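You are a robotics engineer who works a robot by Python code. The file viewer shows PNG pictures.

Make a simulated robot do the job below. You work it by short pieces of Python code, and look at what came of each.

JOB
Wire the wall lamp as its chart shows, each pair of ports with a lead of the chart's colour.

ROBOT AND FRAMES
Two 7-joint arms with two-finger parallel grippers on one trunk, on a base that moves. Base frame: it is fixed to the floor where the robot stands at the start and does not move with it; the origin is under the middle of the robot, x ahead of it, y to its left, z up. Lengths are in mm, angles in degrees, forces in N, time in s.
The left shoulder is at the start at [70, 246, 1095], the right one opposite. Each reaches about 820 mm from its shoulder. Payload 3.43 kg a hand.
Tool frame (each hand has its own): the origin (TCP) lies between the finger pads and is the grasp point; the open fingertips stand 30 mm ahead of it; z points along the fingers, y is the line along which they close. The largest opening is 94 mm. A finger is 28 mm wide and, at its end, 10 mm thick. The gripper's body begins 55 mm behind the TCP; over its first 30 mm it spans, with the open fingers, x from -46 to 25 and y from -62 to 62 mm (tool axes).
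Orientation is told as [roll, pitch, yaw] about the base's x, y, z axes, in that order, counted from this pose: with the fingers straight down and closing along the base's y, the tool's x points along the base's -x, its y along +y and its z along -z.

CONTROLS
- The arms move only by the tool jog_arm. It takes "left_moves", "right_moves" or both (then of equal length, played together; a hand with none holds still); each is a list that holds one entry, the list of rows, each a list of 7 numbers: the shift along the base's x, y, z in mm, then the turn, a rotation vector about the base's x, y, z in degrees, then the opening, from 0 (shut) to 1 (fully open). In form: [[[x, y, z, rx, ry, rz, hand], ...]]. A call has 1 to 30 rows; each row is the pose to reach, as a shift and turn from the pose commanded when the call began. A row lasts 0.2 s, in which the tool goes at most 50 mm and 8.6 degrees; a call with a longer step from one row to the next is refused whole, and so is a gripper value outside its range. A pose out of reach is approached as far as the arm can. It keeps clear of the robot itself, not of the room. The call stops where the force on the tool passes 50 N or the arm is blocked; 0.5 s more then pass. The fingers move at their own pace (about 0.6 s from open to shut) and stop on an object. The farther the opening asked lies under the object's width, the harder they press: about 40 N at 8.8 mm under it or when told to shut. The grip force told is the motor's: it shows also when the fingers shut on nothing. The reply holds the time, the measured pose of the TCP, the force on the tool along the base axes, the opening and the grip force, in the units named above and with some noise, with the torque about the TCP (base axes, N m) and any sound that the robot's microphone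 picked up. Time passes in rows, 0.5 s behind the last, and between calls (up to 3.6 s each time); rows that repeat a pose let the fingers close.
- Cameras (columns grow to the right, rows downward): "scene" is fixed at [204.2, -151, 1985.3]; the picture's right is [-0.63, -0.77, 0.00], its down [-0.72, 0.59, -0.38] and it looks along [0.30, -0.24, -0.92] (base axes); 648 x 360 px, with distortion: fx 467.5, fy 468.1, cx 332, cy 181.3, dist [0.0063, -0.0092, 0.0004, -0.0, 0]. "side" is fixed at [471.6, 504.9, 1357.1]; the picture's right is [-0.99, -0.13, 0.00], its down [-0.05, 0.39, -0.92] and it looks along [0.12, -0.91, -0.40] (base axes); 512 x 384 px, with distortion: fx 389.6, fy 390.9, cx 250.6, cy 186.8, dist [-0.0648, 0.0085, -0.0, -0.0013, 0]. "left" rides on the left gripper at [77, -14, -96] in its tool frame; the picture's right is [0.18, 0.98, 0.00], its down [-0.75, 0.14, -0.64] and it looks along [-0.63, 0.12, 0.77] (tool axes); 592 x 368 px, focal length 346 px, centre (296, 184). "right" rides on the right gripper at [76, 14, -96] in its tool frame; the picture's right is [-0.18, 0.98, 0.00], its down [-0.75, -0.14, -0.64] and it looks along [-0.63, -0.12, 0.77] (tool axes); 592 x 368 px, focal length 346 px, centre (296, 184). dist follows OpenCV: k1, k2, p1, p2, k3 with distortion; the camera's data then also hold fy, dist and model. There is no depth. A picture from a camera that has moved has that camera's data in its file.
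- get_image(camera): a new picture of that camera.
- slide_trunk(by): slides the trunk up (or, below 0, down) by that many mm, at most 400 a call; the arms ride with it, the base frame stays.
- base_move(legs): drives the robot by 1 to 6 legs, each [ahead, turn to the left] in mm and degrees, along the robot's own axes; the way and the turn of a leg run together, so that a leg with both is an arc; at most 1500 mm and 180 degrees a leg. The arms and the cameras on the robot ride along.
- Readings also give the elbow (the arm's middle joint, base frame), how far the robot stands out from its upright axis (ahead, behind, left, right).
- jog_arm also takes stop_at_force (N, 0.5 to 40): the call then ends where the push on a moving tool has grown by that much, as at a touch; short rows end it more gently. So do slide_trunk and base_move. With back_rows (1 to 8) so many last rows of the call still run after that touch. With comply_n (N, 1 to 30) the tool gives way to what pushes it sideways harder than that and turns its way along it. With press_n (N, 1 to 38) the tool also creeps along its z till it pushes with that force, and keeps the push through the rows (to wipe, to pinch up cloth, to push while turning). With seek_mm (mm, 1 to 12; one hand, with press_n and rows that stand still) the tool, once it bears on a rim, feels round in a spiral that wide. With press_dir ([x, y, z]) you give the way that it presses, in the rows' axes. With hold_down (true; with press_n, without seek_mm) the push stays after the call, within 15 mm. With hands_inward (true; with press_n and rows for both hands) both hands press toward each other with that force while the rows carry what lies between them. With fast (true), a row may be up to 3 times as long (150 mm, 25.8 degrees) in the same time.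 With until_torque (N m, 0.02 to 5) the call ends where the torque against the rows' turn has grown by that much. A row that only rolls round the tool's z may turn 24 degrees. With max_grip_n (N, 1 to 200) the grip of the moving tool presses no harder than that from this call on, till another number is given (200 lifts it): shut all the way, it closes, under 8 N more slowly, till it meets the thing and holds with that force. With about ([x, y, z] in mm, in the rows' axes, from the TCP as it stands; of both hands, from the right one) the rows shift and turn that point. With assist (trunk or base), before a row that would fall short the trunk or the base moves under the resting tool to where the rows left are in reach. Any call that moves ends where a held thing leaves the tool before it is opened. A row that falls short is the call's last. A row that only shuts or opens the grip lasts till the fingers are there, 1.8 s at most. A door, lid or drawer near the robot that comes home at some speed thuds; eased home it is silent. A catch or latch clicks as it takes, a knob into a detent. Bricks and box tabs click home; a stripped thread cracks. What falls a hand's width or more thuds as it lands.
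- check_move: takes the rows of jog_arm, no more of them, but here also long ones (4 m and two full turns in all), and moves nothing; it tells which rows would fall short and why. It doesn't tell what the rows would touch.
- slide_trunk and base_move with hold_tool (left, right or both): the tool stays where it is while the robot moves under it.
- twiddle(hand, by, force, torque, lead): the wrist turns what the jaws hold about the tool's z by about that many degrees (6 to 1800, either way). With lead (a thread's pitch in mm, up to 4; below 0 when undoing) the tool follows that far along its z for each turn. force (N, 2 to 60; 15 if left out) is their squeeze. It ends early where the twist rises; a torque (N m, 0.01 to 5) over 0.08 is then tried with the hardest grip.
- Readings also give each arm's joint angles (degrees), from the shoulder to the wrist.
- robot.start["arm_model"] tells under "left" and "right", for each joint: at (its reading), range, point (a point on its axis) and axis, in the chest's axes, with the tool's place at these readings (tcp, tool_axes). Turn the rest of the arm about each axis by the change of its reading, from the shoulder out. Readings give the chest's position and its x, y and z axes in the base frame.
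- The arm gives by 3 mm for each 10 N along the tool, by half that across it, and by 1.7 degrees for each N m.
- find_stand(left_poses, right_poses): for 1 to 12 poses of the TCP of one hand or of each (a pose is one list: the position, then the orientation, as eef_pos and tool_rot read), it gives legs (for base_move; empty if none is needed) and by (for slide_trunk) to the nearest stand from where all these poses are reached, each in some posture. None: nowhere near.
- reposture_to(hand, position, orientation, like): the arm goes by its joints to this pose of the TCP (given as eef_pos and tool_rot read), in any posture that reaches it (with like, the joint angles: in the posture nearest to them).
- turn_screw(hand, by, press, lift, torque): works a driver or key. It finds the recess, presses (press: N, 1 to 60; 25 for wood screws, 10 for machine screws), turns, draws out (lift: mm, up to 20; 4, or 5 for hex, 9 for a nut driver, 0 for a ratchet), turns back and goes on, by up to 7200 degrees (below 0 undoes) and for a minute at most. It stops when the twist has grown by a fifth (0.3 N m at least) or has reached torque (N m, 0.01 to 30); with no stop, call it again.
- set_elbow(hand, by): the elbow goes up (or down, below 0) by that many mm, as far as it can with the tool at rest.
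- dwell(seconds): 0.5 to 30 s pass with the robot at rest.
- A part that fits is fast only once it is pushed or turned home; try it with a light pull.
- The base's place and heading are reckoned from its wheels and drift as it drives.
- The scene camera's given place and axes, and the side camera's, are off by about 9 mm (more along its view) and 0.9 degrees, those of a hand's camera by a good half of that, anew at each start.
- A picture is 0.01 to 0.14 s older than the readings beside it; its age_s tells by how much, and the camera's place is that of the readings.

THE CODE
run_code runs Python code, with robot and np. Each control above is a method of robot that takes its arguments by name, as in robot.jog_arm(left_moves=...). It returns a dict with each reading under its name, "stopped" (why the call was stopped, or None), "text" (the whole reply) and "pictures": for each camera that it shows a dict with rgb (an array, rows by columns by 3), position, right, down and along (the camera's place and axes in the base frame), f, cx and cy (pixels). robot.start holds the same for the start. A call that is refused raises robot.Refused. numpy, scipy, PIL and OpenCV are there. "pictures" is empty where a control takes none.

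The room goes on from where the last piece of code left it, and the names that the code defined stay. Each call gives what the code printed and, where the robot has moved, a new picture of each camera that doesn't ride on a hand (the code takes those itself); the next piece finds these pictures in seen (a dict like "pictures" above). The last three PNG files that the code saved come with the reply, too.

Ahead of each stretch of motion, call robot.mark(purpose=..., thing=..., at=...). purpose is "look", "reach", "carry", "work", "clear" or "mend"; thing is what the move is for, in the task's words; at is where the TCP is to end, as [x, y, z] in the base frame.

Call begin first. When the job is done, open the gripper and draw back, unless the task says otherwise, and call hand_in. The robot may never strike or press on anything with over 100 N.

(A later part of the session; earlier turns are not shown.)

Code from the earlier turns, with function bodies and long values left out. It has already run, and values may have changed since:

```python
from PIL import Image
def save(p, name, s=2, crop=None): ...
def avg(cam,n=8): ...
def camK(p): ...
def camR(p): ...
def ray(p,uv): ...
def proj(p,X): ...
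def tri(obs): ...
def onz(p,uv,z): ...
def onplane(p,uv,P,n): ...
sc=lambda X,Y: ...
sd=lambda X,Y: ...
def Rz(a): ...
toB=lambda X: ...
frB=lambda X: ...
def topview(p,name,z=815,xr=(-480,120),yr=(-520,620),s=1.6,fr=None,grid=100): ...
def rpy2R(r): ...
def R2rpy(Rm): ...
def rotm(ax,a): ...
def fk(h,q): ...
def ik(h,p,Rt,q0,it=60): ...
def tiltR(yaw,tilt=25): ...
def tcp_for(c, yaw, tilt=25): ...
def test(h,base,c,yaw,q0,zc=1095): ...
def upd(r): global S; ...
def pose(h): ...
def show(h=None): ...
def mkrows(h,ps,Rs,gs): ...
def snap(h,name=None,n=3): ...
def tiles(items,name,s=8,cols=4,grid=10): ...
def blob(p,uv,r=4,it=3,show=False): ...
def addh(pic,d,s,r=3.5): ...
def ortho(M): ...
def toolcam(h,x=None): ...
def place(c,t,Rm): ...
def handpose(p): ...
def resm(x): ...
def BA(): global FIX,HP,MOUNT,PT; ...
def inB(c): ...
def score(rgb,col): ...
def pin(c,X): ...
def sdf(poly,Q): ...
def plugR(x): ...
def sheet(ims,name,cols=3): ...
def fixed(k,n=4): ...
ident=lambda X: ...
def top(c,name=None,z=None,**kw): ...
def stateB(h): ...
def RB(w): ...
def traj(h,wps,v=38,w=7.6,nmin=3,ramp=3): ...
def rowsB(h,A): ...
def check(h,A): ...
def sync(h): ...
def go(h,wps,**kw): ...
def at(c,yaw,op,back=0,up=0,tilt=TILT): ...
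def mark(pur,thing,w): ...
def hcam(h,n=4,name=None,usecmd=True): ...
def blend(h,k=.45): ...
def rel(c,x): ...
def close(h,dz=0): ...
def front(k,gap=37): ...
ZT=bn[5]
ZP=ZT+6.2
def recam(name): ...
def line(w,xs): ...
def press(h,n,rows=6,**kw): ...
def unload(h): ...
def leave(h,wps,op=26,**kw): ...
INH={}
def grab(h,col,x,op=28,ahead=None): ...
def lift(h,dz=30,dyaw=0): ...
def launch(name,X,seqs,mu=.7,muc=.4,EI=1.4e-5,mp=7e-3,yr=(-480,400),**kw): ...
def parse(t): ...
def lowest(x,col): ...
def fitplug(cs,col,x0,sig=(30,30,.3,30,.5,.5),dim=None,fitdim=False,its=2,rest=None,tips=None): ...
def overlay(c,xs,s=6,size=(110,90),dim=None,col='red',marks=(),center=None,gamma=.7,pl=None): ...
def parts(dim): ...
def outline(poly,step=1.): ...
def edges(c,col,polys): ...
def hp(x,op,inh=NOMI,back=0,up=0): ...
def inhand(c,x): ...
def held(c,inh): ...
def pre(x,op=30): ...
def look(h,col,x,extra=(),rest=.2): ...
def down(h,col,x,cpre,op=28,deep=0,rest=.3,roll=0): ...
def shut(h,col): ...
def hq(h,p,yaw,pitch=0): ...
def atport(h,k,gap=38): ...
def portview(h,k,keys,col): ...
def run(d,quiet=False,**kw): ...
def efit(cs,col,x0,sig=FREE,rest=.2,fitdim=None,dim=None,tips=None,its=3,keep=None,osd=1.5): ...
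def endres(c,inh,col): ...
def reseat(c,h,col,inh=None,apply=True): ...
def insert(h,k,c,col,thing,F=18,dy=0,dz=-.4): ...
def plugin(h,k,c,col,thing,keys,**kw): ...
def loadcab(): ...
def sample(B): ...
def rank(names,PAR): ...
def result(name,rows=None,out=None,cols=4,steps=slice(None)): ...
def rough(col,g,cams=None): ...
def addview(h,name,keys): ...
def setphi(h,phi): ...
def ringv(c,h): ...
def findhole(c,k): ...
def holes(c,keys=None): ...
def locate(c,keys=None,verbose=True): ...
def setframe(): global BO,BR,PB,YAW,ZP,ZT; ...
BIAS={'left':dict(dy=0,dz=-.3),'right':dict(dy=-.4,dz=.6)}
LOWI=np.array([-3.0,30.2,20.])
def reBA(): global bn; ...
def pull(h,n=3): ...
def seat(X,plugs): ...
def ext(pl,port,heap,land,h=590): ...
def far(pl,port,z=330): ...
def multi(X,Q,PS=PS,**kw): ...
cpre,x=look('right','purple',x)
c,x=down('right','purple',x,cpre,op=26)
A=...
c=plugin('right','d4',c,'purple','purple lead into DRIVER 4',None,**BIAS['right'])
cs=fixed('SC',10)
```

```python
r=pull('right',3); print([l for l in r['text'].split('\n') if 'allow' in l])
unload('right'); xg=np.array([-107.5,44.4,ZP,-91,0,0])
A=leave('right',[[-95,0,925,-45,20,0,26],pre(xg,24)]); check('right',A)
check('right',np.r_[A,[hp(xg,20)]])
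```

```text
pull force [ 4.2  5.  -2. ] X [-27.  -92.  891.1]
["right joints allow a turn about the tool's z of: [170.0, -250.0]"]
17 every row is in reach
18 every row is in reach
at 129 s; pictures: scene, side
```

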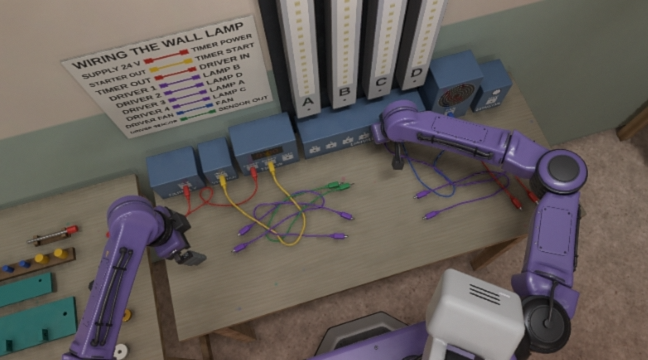

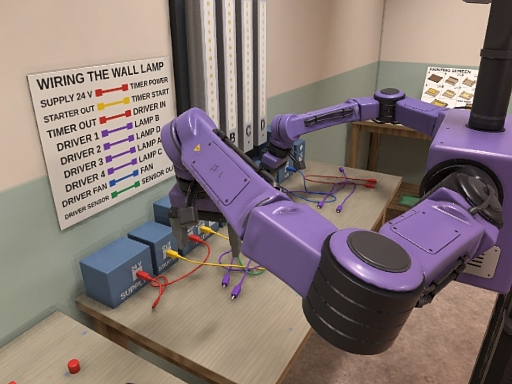

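```python
mark('reach','green lead',hp(xg,20)); run({'right':A}); blend('right')
cpre,x=look('right','green',xg)
x1_,e=efit([cpre],'green',[-95.3,70.8,ZP,-93,0,0],sig=(30,30,10,30,10,8)); print(x1_,e)
sheet([overlay(cpre,[x,x1_],col='green',size=(130,130),s=7,center=(305,65))],'t.png')
```

```text
right err [-2.   0.1  0.1] [-0.2  0.5 -0.3]
right B [-109.1   67.   907.2] rpyB [ -0.5 -20.2 -91.1] F(B) [ 0.2  0.2 -0.8] open 24.4 grip 0.0 q [121, -12, 41, 68, -18, -93, 173]
t 133.8 stopped None
plug [-108.53   55.71  828.22 -109.55  -13.94  -17.47] rms 0.61 sd [0.42 0.47 0.99 2.01 5.43 3.32] n [42, 7]
[-95.56  67.46 824.74 -78.18   0.19   0.83] 0.46584556307046954
at 134 s; pictures: scene, side, right.png, t.png
```

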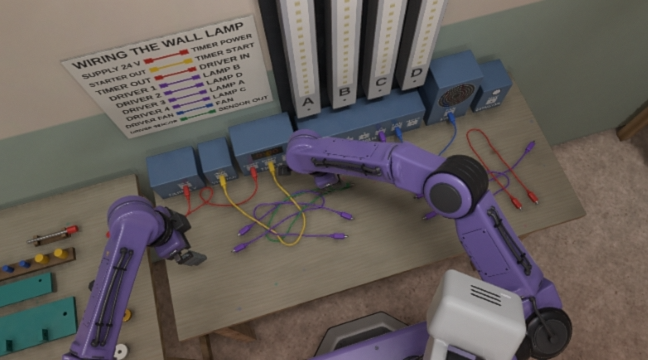

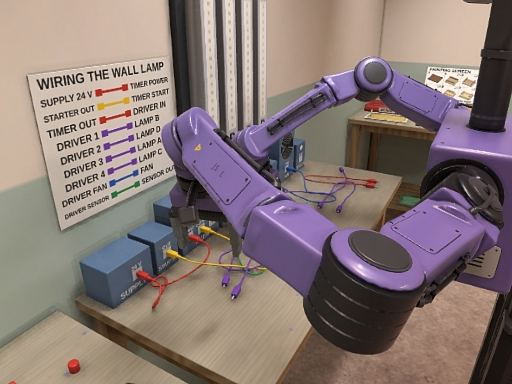

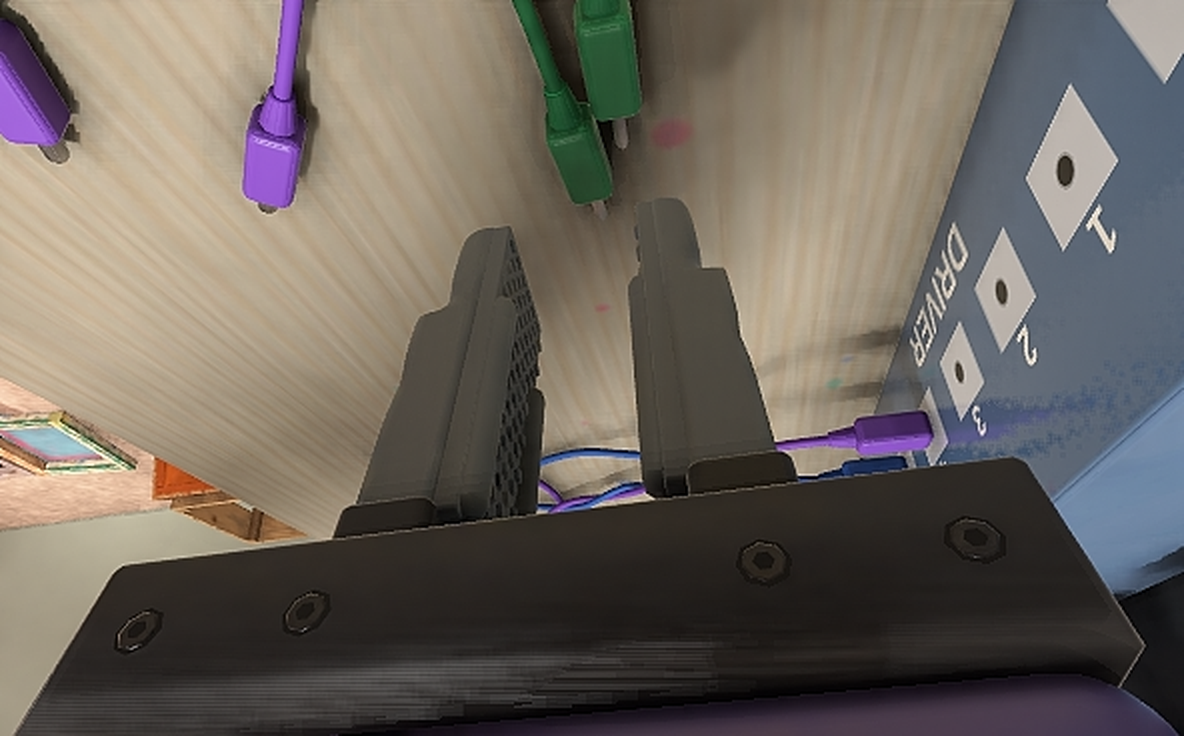

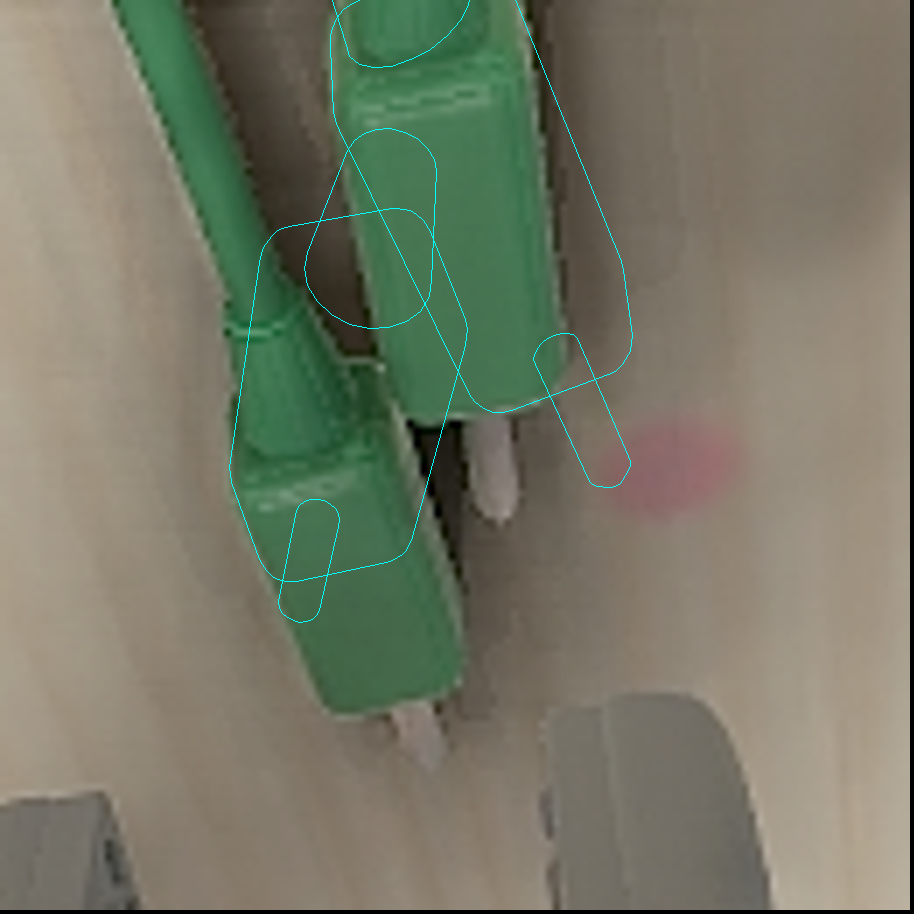

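```python
def byhand(c,col,f,r,z=None,rest=.2,sig=(2,2,2,3,5,5)):
    z=ZT+11.6 if z is None else z; F=onz(c,f,z); Rr=onz(c,r,z); d=F-Rr; yaw=np.degrees(np.arctan2(d[1],d[0])); d/=np.linalg.norm(d)
    x0=np.r_[(F-13.3*d)[:2],z-5.5,yaw,0,0]; x,e=efit([c],col,x0,sig=sig,rest=rest); print('hand',x0,'len',round(np.linalg.norm(F-Rr),1),'fit',x,round(e,2),efit.sd); return x
xg2=byhand(cpre,'green',(297.1,101.1),(284.3,69.6)); xg1=byhand(cpre,'green',(309.3,59),(300,14.7))
sheet([overlay(cpre,[xg2,xg1],col='green',size=(130,130),s=7,center=(305,65))],'t.png')
for t in(-14,14,27): print(t,((xg1[:3]+plugR(xg1)[:,0]*t)-xg2[:3])@plugR(xg2))
```

```text
hand [-111.18   39.85  824.75  -85.33    0.      0.  ] len 24.2 fit [-111.42   39.97  825.13  -87.5    -1.26   -4.  ] 0.34 [0.08 0.36 0.4  0.41 1.45 1.6 ]
hand [-98.37  67.52 824.75 -89.86   0.     0.  ] len 24.7 fit [-98.03  67.58 824.9  -92.56   0.23   3.37] 0.36 [0.07 0.75 0.59 0.42 2.82 1.52]
-14 [-40.93  15.86  -0.08]
14 [-13.05  13.35   0.48]
27 [-0.1  12.18  0.73]
at 134 s; pictures: t.png
```

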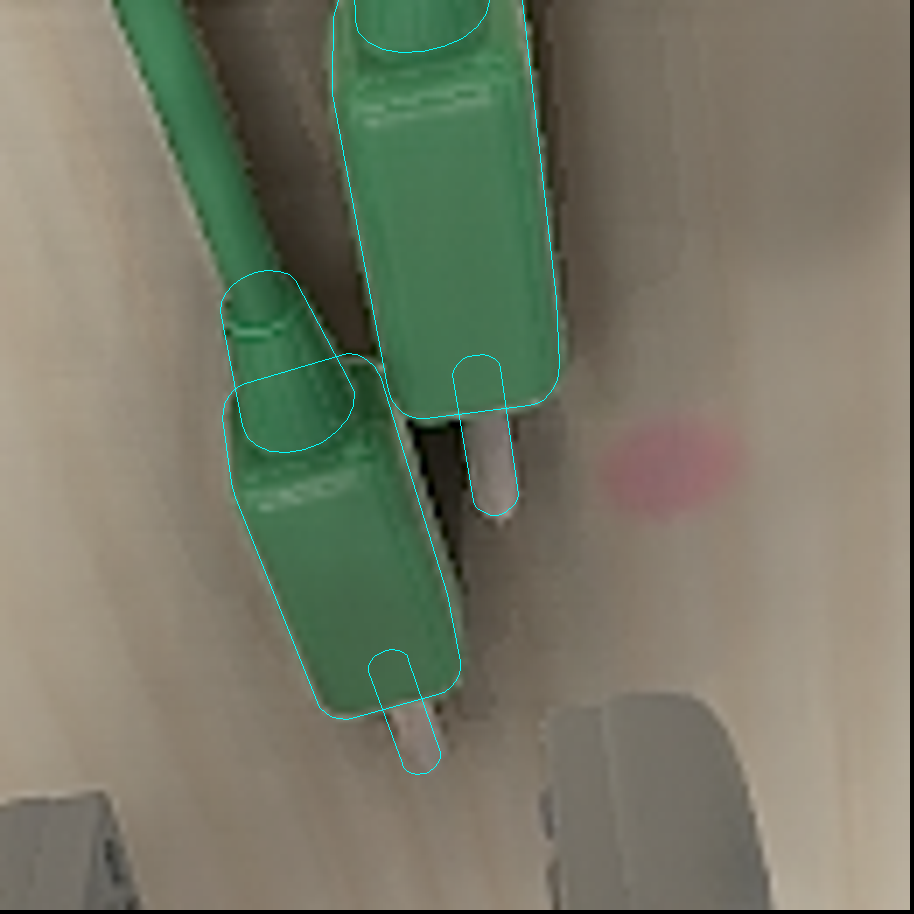

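```python
x=xg2.copy(); x[4:]=0
g=hp(x,30); g[2]+=.3
w0=hp(x,18,back=-21,up=22); w1=hp(x,18,back=-21,up=1.); w2=hp(x,22,back=-13,up=.4)
mark('reach','green lead',g)
A=np.r_[traj('right',[w0,w1],v=18)]
tt=np.linspace(0,1,7)[1:,None]; A=np.r_[A,w1+(g-w1)*tt]
run({'right':A}); blend('right')
c=hcam('right'); save(c,'right.png',2); sheet([overlay(c,[x,xg1],col='green',size=(150,150),s=6,center=(295,125))],'t.png')
```

```text
right err [ 1.5 -0.1  0.5] [-0.   0.5 -0.4]
right B [-110.5   52.3  853.3] rpyB [ -0.5 -20.  -87.7] F(B) [1.1 0.2 0.2] open 30.0 grip 0.0 q [119, -14, 34, 72, -21, -81, 166]
t 136.8 stopped None
at 137 s; pictures: scene, side, right.png, t.png
```

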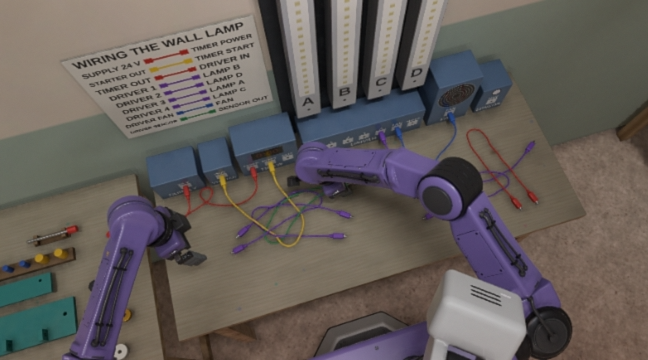

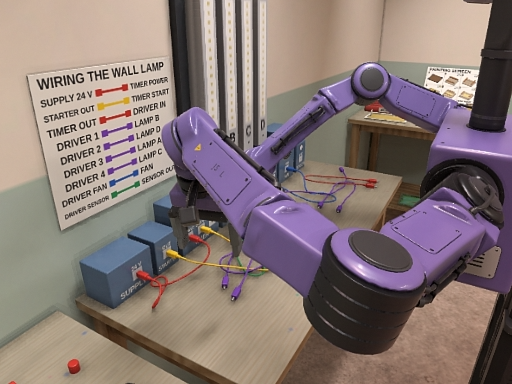

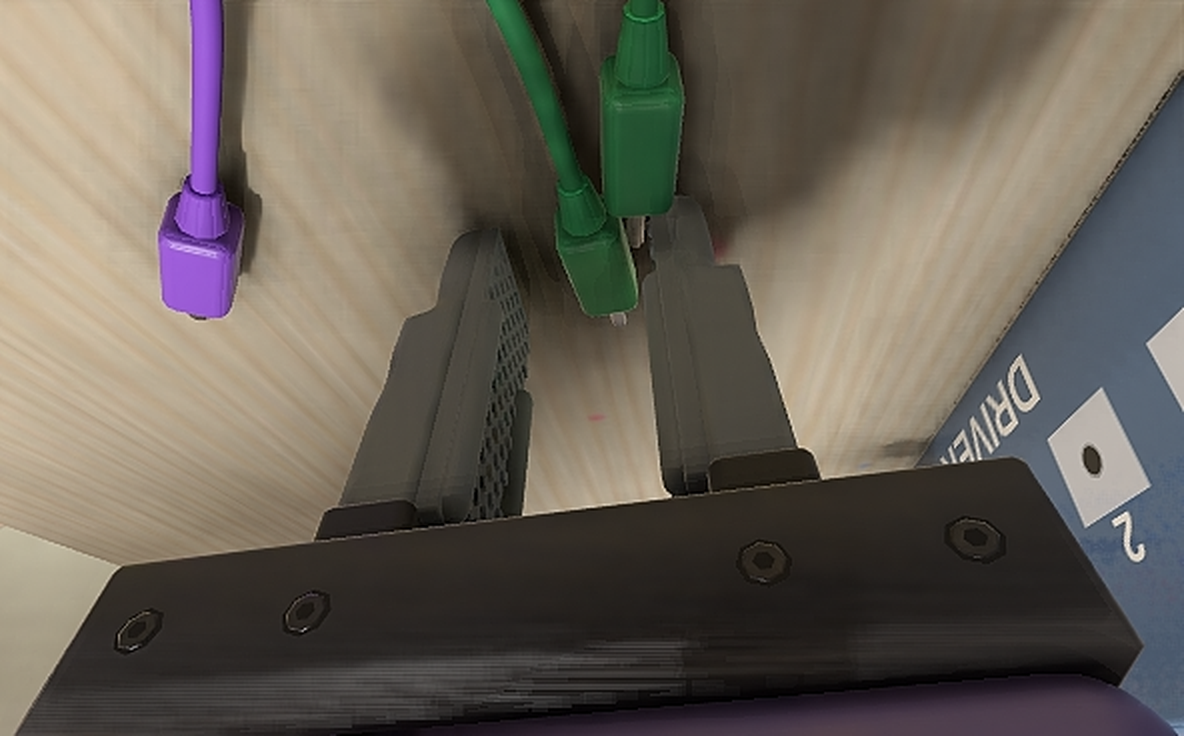

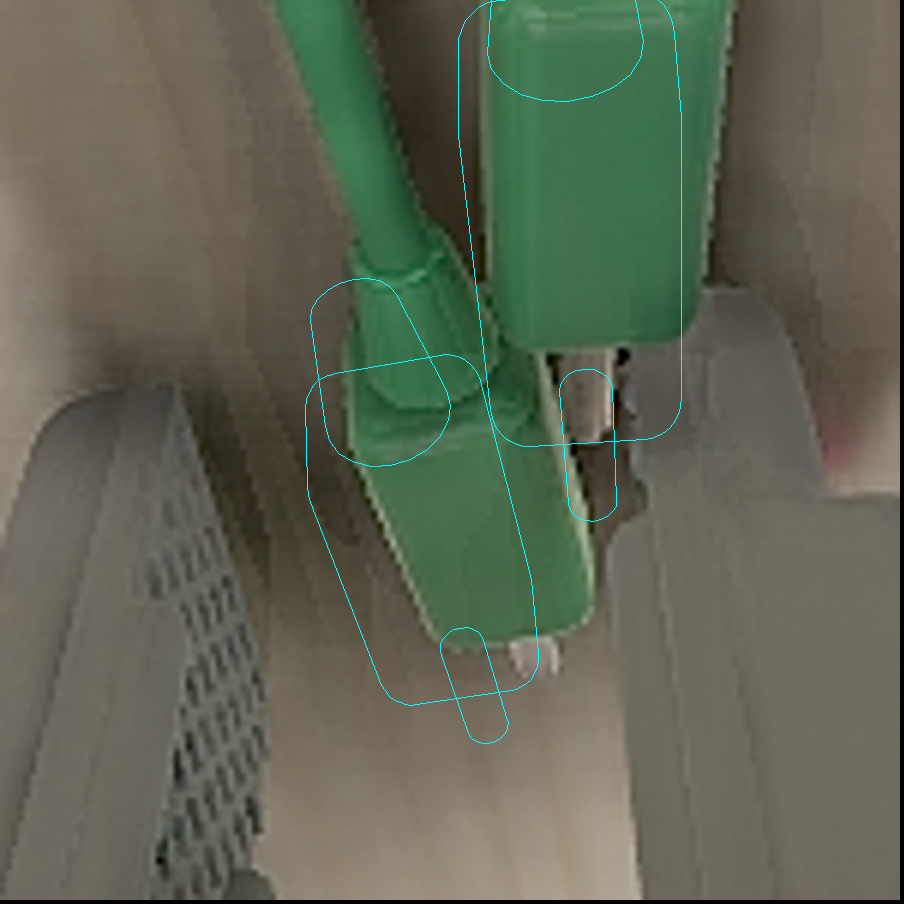

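```python
import inspect
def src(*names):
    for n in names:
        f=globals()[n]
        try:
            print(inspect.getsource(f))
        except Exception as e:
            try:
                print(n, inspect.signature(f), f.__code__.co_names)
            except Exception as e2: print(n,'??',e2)
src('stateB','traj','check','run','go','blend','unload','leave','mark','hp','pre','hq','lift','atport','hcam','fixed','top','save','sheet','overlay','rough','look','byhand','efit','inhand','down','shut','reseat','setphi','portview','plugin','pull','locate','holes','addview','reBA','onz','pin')
print(stateB('right'), stateB('left'))
```

```text
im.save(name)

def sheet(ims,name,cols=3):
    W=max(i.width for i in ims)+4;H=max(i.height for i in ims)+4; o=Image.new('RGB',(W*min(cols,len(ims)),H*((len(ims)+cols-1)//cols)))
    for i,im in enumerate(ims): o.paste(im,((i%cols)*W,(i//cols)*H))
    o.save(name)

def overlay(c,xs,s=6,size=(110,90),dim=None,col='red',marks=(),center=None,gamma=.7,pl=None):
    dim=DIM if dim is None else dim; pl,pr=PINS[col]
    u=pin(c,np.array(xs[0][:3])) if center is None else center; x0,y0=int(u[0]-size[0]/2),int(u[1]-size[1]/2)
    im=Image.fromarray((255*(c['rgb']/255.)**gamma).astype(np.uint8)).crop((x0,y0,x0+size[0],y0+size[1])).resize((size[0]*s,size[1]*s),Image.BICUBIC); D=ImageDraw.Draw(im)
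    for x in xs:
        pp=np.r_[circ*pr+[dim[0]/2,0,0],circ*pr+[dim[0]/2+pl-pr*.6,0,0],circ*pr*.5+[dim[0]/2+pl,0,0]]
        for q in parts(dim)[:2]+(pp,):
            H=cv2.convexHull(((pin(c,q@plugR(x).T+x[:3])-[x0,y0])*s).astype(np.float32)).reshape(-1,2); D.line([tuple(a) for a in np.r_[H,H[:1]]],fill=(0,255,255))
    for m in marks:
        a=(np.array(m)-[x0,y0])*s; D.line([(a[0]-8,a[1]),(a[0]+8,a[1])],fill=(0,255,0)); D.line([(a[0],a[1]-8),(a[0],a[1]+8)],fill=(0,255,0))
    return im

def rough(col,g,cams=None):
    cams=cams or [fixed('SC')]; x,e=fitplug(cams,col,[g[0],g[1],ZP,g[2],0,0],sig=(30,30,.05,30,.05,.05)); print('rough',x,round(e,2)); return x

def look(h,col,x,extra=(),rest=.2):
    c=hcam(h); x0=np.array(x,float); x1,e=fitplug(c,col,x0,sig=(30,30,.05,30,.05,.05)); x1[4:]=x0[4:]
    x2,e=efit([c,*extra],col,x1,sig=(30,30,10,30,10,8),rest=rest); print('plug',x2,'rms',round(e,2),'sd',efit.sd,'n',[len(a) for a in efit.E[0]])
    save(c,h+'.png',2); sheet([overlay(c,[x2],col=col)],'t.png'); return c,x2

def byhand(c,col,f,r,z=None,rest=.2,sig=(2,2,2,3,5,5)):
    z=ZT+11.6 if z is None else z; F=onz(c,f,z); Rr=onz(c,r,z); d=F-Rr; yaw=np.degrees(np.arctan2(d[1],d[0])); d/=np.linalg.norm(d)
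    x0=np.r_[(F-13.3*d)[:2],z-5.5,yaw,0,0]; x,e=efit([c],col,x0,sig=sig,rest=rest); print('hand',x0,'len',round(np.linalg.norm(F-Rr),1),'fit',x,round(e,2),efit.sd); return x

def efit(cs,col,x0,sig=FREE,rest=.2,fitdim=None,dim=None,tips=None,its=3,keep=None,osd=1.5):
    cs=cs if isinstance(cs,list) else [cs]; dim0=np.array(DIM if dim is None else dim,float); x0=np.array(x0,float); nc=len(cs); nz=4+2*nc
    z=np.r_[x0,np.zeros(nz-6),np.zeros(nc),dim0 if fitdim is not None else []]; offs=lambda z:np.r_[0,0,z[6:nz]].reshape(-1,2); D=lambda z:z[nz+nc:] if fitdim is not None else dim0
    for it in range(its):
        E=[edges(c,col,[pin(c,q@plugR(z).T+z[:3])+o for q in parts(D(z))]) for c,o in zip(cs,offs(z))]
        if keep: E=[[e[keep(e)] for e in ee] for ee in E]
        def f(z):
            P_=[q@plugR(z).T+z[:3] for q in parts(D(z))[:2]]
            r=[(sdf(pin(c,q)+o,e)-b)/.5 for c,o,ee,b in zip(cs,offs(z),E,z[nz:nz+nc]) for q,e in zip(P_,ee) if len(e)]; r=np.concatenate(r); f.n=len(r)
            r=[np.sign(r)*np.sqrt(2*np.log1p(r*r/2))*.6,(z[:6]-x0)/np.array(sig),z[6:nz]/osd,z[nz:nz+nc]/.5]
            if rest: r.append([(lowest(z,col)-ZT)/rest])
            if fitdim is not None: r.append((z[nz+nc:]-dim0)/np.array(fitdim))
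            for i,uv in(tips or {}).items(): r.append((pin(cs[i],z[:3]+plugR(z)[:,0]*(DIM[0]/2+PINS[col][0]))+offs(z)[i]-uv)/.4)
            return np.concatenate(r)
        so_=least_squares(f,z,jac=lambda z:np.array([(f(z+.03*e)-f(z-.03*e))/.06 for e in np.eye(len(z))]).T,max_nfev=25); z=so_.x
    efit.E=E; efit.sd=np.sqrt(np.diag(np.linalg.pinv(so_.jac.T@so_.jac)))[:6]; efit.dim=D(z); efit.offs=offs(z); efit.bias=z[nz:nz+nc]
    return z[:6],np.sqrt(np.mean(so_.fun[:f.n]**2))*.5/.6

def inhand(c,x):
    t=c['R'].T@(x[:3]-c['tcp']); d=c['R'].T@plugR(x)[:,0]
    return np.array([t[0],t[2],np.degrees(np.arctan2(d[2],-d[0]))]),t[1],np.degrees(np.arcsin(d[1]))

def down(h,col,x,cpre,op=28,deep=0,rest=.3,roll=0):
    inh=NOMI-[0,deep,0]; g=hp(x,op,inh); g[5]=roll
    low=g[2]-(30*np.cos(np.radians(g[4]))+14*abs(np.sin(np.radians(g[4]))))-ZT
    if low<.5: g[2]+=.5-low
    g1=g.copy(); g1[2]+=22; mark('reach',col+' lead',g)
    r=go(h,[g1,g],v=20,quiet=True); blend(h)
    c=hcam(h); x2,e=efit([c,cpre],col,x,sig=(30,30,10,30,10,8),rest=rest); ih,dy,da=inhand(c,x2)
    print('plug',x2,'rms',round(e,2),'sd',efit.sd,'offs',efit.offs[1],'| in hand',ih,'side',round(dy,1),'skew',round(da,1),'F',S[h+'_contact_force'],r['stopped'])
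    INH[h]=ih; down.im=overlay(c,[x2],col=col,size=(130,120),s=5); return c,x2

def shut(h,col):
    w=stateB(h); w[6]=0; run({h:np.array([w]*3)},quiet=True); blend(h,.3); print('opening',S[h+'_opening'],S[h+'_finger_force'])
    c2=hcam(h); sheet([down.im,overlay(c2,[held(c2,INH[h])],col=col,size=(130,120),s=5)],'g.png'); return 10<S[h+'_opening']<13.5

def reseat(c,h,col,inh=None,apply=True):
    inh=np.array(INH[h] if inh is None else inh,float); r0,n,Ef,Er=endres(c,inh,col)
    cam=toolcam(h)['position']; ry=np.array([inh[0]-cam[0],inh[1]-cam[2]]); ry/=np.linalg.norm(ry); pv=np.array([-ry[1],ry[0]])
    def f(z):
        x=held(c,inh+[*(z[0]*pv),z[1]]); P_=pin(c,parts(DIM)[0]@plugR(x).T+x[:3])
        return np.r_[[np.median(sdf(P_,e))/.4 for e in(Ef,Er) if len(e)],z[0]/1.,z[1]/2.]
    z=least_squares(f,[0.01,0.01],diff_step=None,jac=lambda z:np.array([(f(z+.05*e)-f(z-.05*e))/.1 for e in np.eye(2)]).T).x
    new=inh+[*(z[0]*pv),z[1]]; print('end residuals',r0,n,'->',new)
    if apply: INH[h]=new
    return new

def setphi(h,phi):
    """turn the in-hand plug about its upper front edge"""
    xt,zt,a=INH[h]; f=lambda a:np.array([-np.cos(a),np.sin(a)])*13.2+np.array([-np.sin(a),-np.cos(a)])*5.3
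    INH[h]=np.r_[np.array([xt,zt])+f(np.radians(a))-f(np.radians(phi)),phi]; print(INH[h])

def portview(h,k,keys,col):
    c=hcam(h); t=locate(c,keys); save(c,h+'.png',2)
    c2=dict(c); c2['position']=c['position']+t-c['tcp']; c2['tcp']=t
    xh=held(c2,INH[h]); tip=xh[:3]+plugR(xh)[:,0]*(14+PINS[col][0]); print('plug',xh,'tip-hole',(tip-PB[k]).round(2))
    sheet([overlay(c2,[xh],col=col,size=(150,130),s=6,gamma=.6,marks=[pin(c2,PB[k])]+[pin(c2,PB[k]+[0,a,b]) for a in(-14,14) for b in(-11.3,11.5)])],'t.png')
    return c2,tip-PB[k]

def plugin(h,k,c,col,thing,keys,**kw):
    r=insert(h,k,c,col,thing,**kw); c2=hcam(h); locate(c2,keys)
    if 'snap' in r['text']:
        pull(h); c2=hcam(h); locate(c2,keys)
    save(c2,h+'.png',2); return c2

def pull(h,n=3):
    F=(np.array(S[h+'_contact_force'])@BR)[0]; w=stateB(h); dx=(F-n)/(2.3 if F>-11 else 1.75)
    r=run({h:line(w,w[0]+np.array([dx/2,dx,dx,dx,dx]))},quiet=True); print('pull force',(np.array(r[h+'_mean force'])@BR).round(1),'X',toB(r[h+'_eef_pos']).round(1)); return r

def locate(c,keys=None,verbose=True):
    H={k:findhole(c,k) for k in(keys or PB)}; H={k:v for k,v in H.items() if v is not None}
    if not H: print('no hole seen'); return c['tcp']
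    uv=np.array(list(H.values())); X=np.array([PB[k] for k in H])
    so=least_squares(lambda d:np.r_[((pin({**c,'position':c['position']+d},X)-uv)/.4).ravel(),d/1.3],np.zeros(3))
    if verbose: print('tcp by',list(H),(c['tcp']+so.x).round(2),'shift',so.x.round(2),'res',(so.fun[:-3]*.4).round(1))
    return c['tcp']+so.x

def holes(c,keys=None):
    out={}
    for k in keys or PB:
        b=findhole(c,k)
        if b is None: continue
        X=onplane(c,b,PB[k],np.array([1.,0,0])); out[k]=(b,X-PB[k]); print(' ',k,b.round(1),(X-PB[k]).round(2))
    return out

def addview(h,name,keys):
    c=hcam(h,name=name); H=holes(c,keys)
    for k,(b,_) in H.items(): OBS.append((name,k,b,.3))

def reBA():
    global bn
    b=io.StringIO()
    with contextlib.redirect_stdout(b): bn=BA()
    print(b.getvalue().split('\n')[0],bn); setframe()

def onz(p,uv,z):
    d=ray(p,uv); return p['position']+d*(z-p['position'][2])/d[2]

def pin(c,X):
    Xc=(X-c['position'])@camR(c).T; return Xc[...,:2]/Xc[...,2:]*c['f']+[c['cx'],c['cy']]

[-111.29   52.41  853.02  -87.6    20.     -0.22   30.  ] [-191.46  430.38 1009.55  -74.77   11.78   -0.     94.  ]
at 137 s; pictures: none, as the robot has not moved
```

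```python
c=hcam('right'); save(c,'right.png',2)
cl=hcam('left'); save(cl,'left.png',2)
sc=fixed('SC'); top(sc,'top.png')
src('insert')
```

```text
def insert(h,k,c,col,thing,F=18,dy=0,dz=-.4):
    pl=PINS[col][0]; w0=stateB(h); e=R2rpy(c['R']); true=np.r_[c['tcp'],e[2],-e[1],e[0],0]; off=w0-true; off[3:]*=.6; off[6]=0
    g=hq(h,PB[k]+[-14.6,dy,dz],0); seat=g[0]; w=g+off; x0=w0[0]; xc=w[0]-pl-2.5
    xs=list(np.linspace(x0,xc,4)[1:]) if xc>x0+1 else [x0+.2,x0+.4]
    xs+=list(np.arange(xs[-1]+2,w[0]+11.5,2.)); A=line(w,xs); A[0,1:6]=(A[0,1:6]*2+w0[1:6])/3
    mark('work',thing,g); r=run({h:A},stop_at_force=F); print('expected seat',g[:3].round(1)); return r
at 137 s; pictures: right.png, left.png, top.png
```

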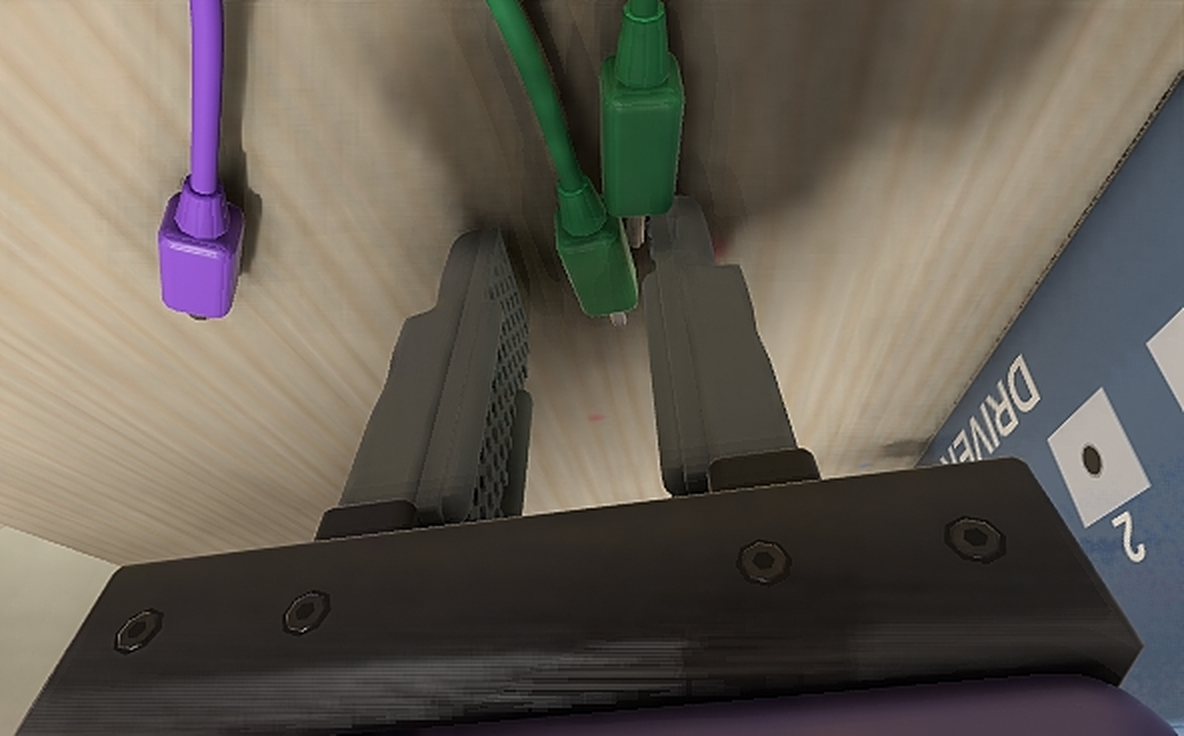

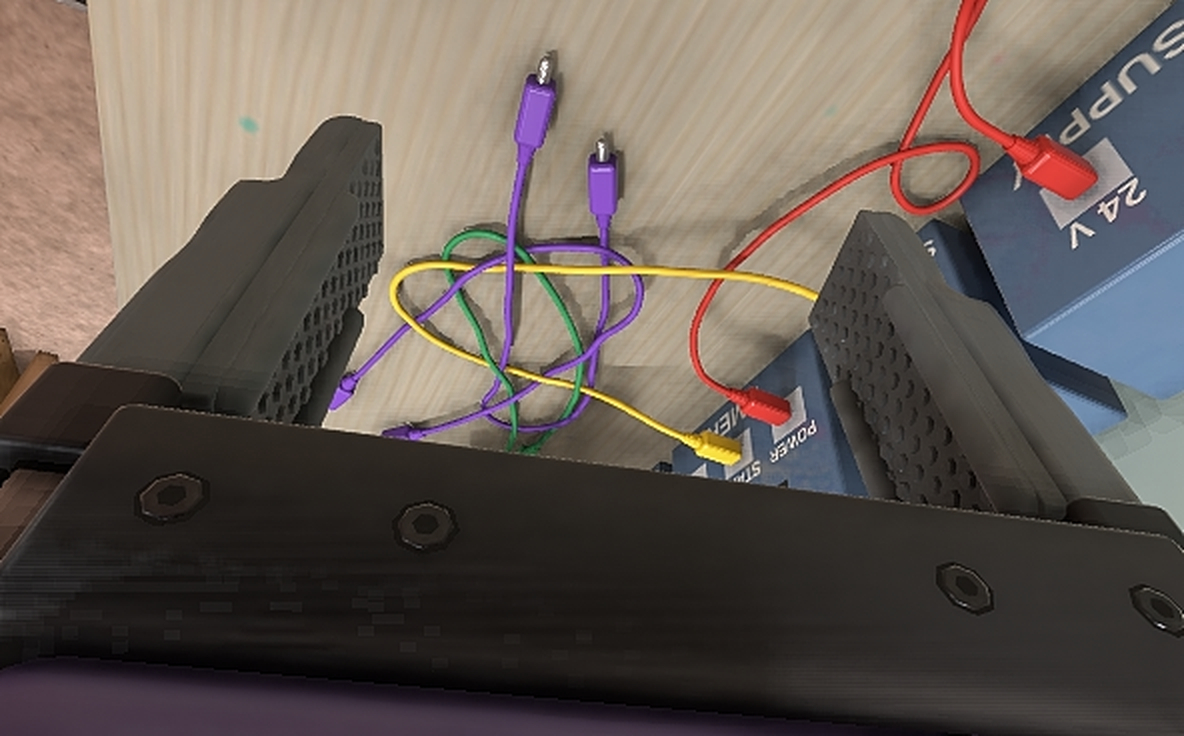

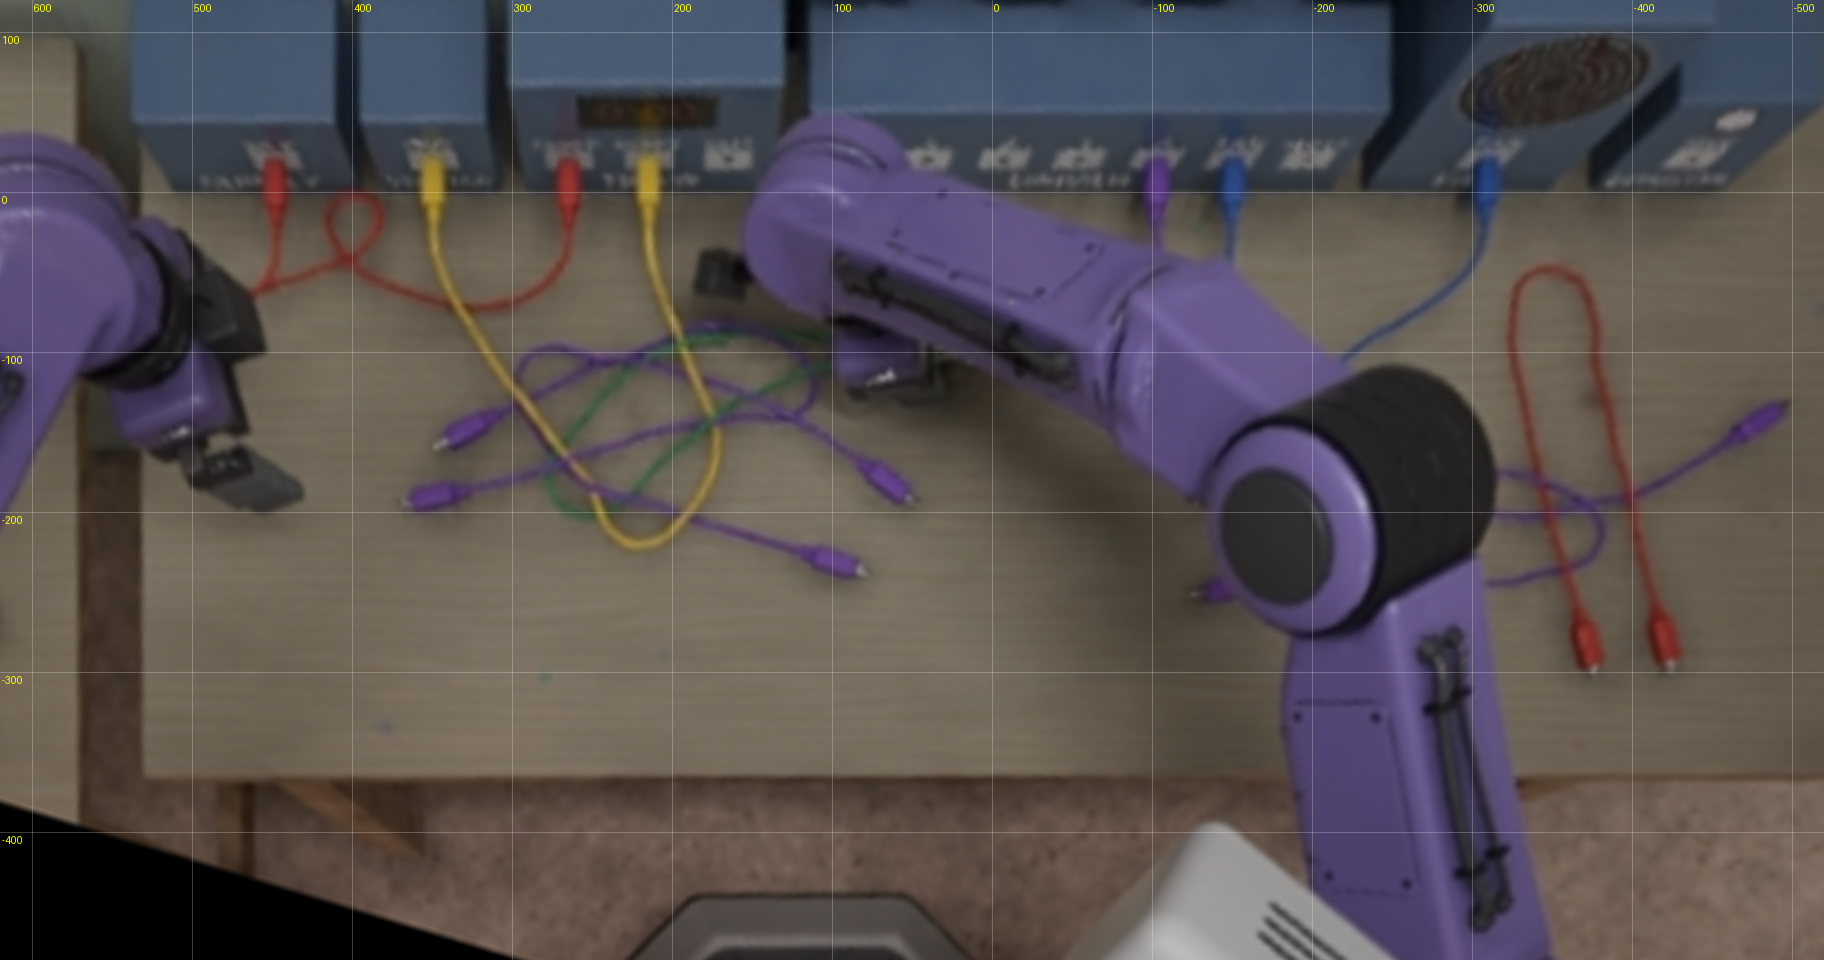

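```python
im=Image.fromarray((255*(c['rgb']/255.)**.6).astype(np.uint8)).crop((230,0,390,200)).resize((960,1200),Image.BICUBIC); im.save('z.png')
print('old',xg2,xg1)
a2=byhand(c,'green',(306,156),(290,123))
a1=byhand(c,'green',(320,107),(322,52))
print(inhand(c,a2),inhand(c,a1))
sheet([overlay(c,[a2,a1],col='green',size=(160,200),s=6,center=(310,100))],'t.png')
```

```text
old [-111.42   39.97  825.13  -87.5    -1.26   -4.  ] [-98.03  67.58 824.9  -92.56   0.23   3.37]
hand [-108.02   46.94  824.75  -81.3     0.      0.  ] len 23.7 fit [-107.44   46.29  825.35  -87.05   -3.05   -1.92] 0.49 [0.07 0.37 0.31 0.36 0.91 1.48]
hand [-96.01  76.94 824.75 -95.97   0.     0.  ] len 24.2 fit [-96.03  76.21 825.14 -96.1   -2.25  -0.87] 0.35 [0.03 0.23 0.27 0.18 0.99 0.95]
(array([ 3.39, 28.47, 23.09]), np.float64(3.2163338794440146), np.float64(0.8401303243930028)) (array([31.12, 18.47, 22.38]), np.float64(15.72682484126549), np.float64(-8.199497886544249))
at 137 s; pictures: z.png, t.png
```

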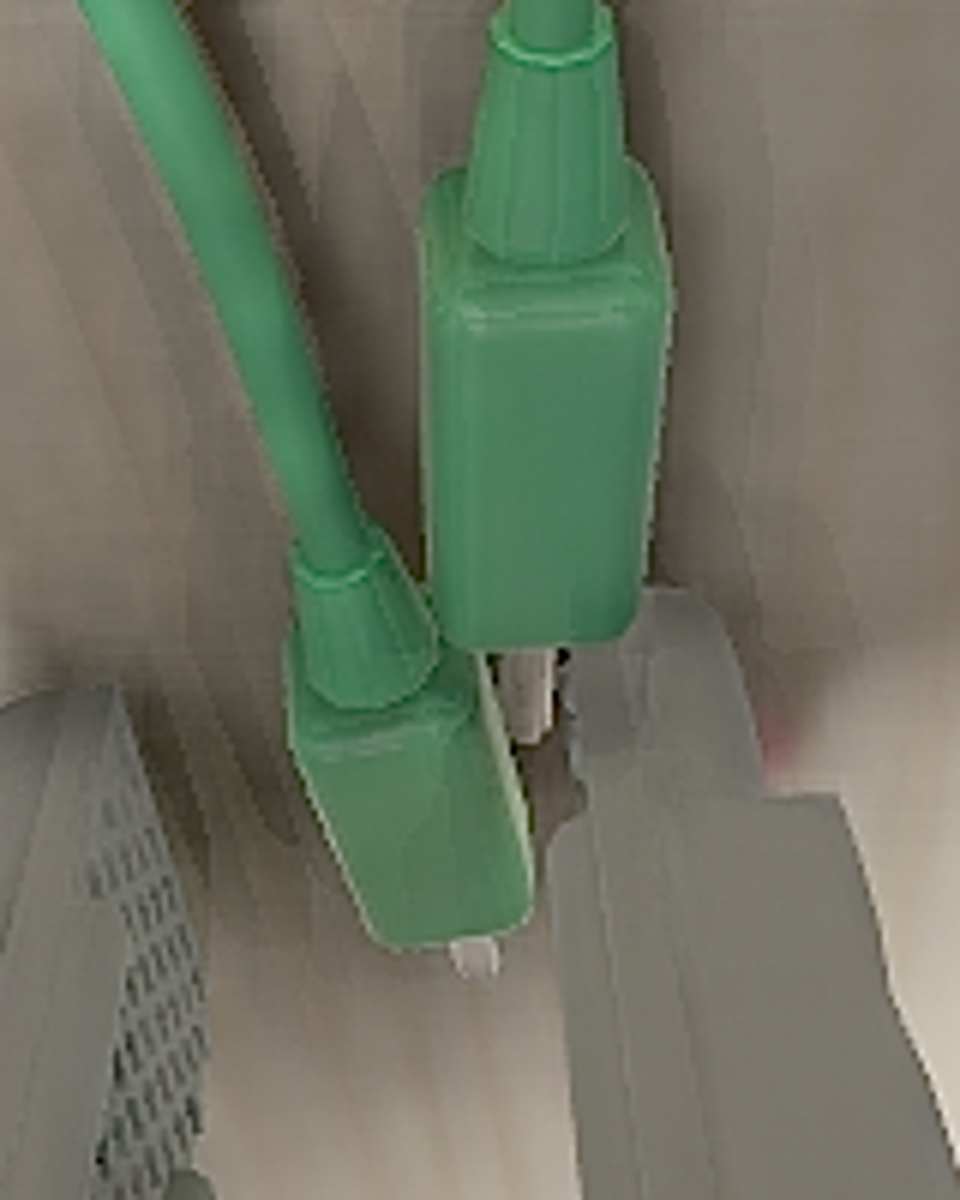

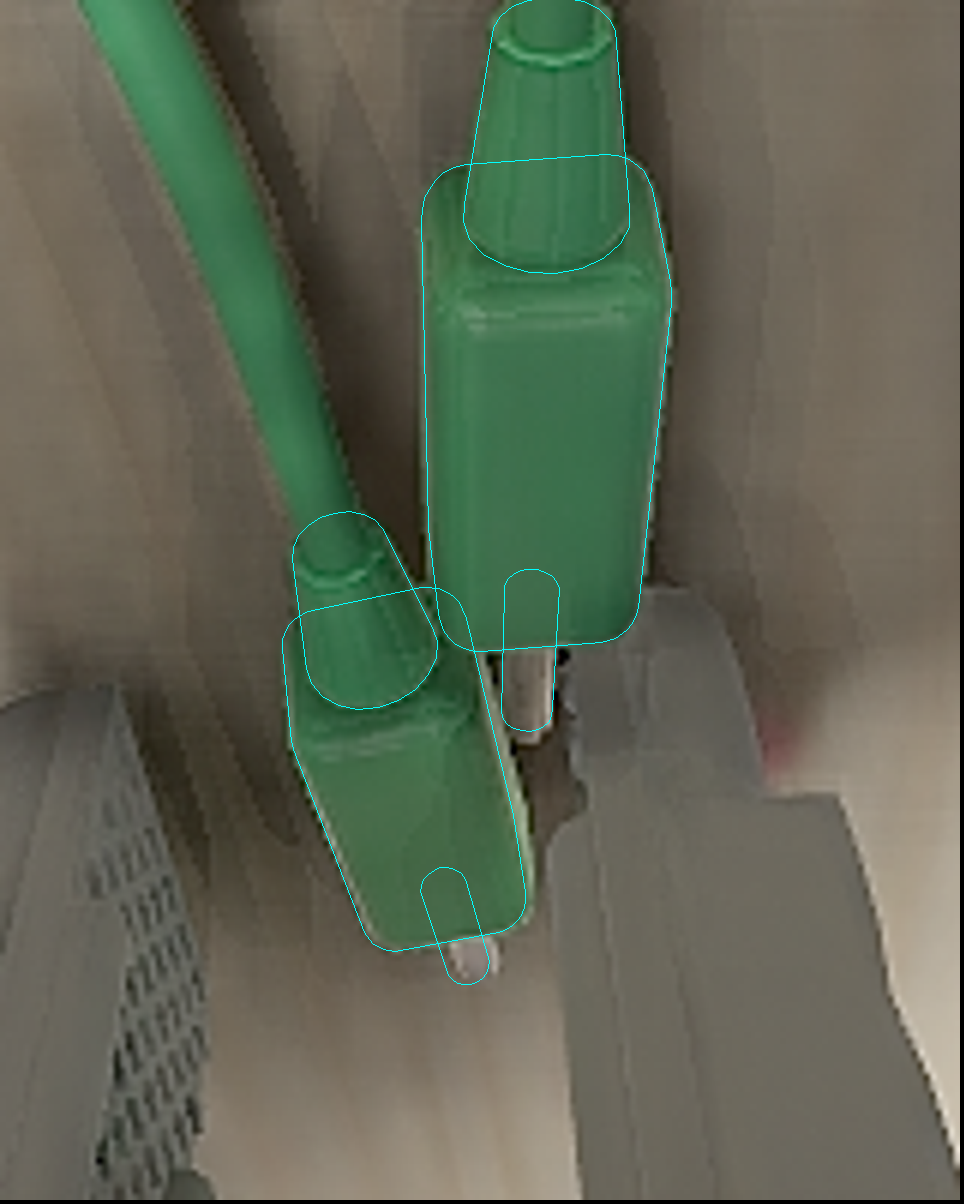

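```python
h='right'; w0=stateB(h)
W=[[-110.9,45,853.1,-87.6,20,0,30],[-110.7,39.2,853.1,-87.6,20,0,30],[-111,38.5,853.1,-87.6,20,0,24],[-112.5,38.5,853.1,-88.5,20,0,17],[-117,39,853.1,-91,20,0,17],[-122.5,39.8,853.1,-94,20,0,17],[-127,40.5,853.1,-96,20,0,17]]
A=np.array(W,float); check(h,A)
mark('mend','green lead',A[-1]); r=run({h:A}); blend(h)
c=hcam(h); save(c,'right.png',2)
im=Image.fromarray((255*(c['rgb']/255.)**.6).astype(np.uint8)).crop((230,0,430,200)).resize((1200,1200),Image.BICUBIC); im.save('z.png')
```

```text
7 every row is in reach
right err [ 0.2 -1.1 -0.3] [-0.  -0.1  0.1]
right B [-126.8   39.4  852.8] rpyB [  0.1 -20.  -95.9] F(B) [ 0.5 -1.1 -0.5] open 16.8 grip 0.1 q [122, -12, 33, 77, -19, -80, 173]
t 139.3 stopped None
at 139 s; pictures: scene, side, right.png, z.png
```

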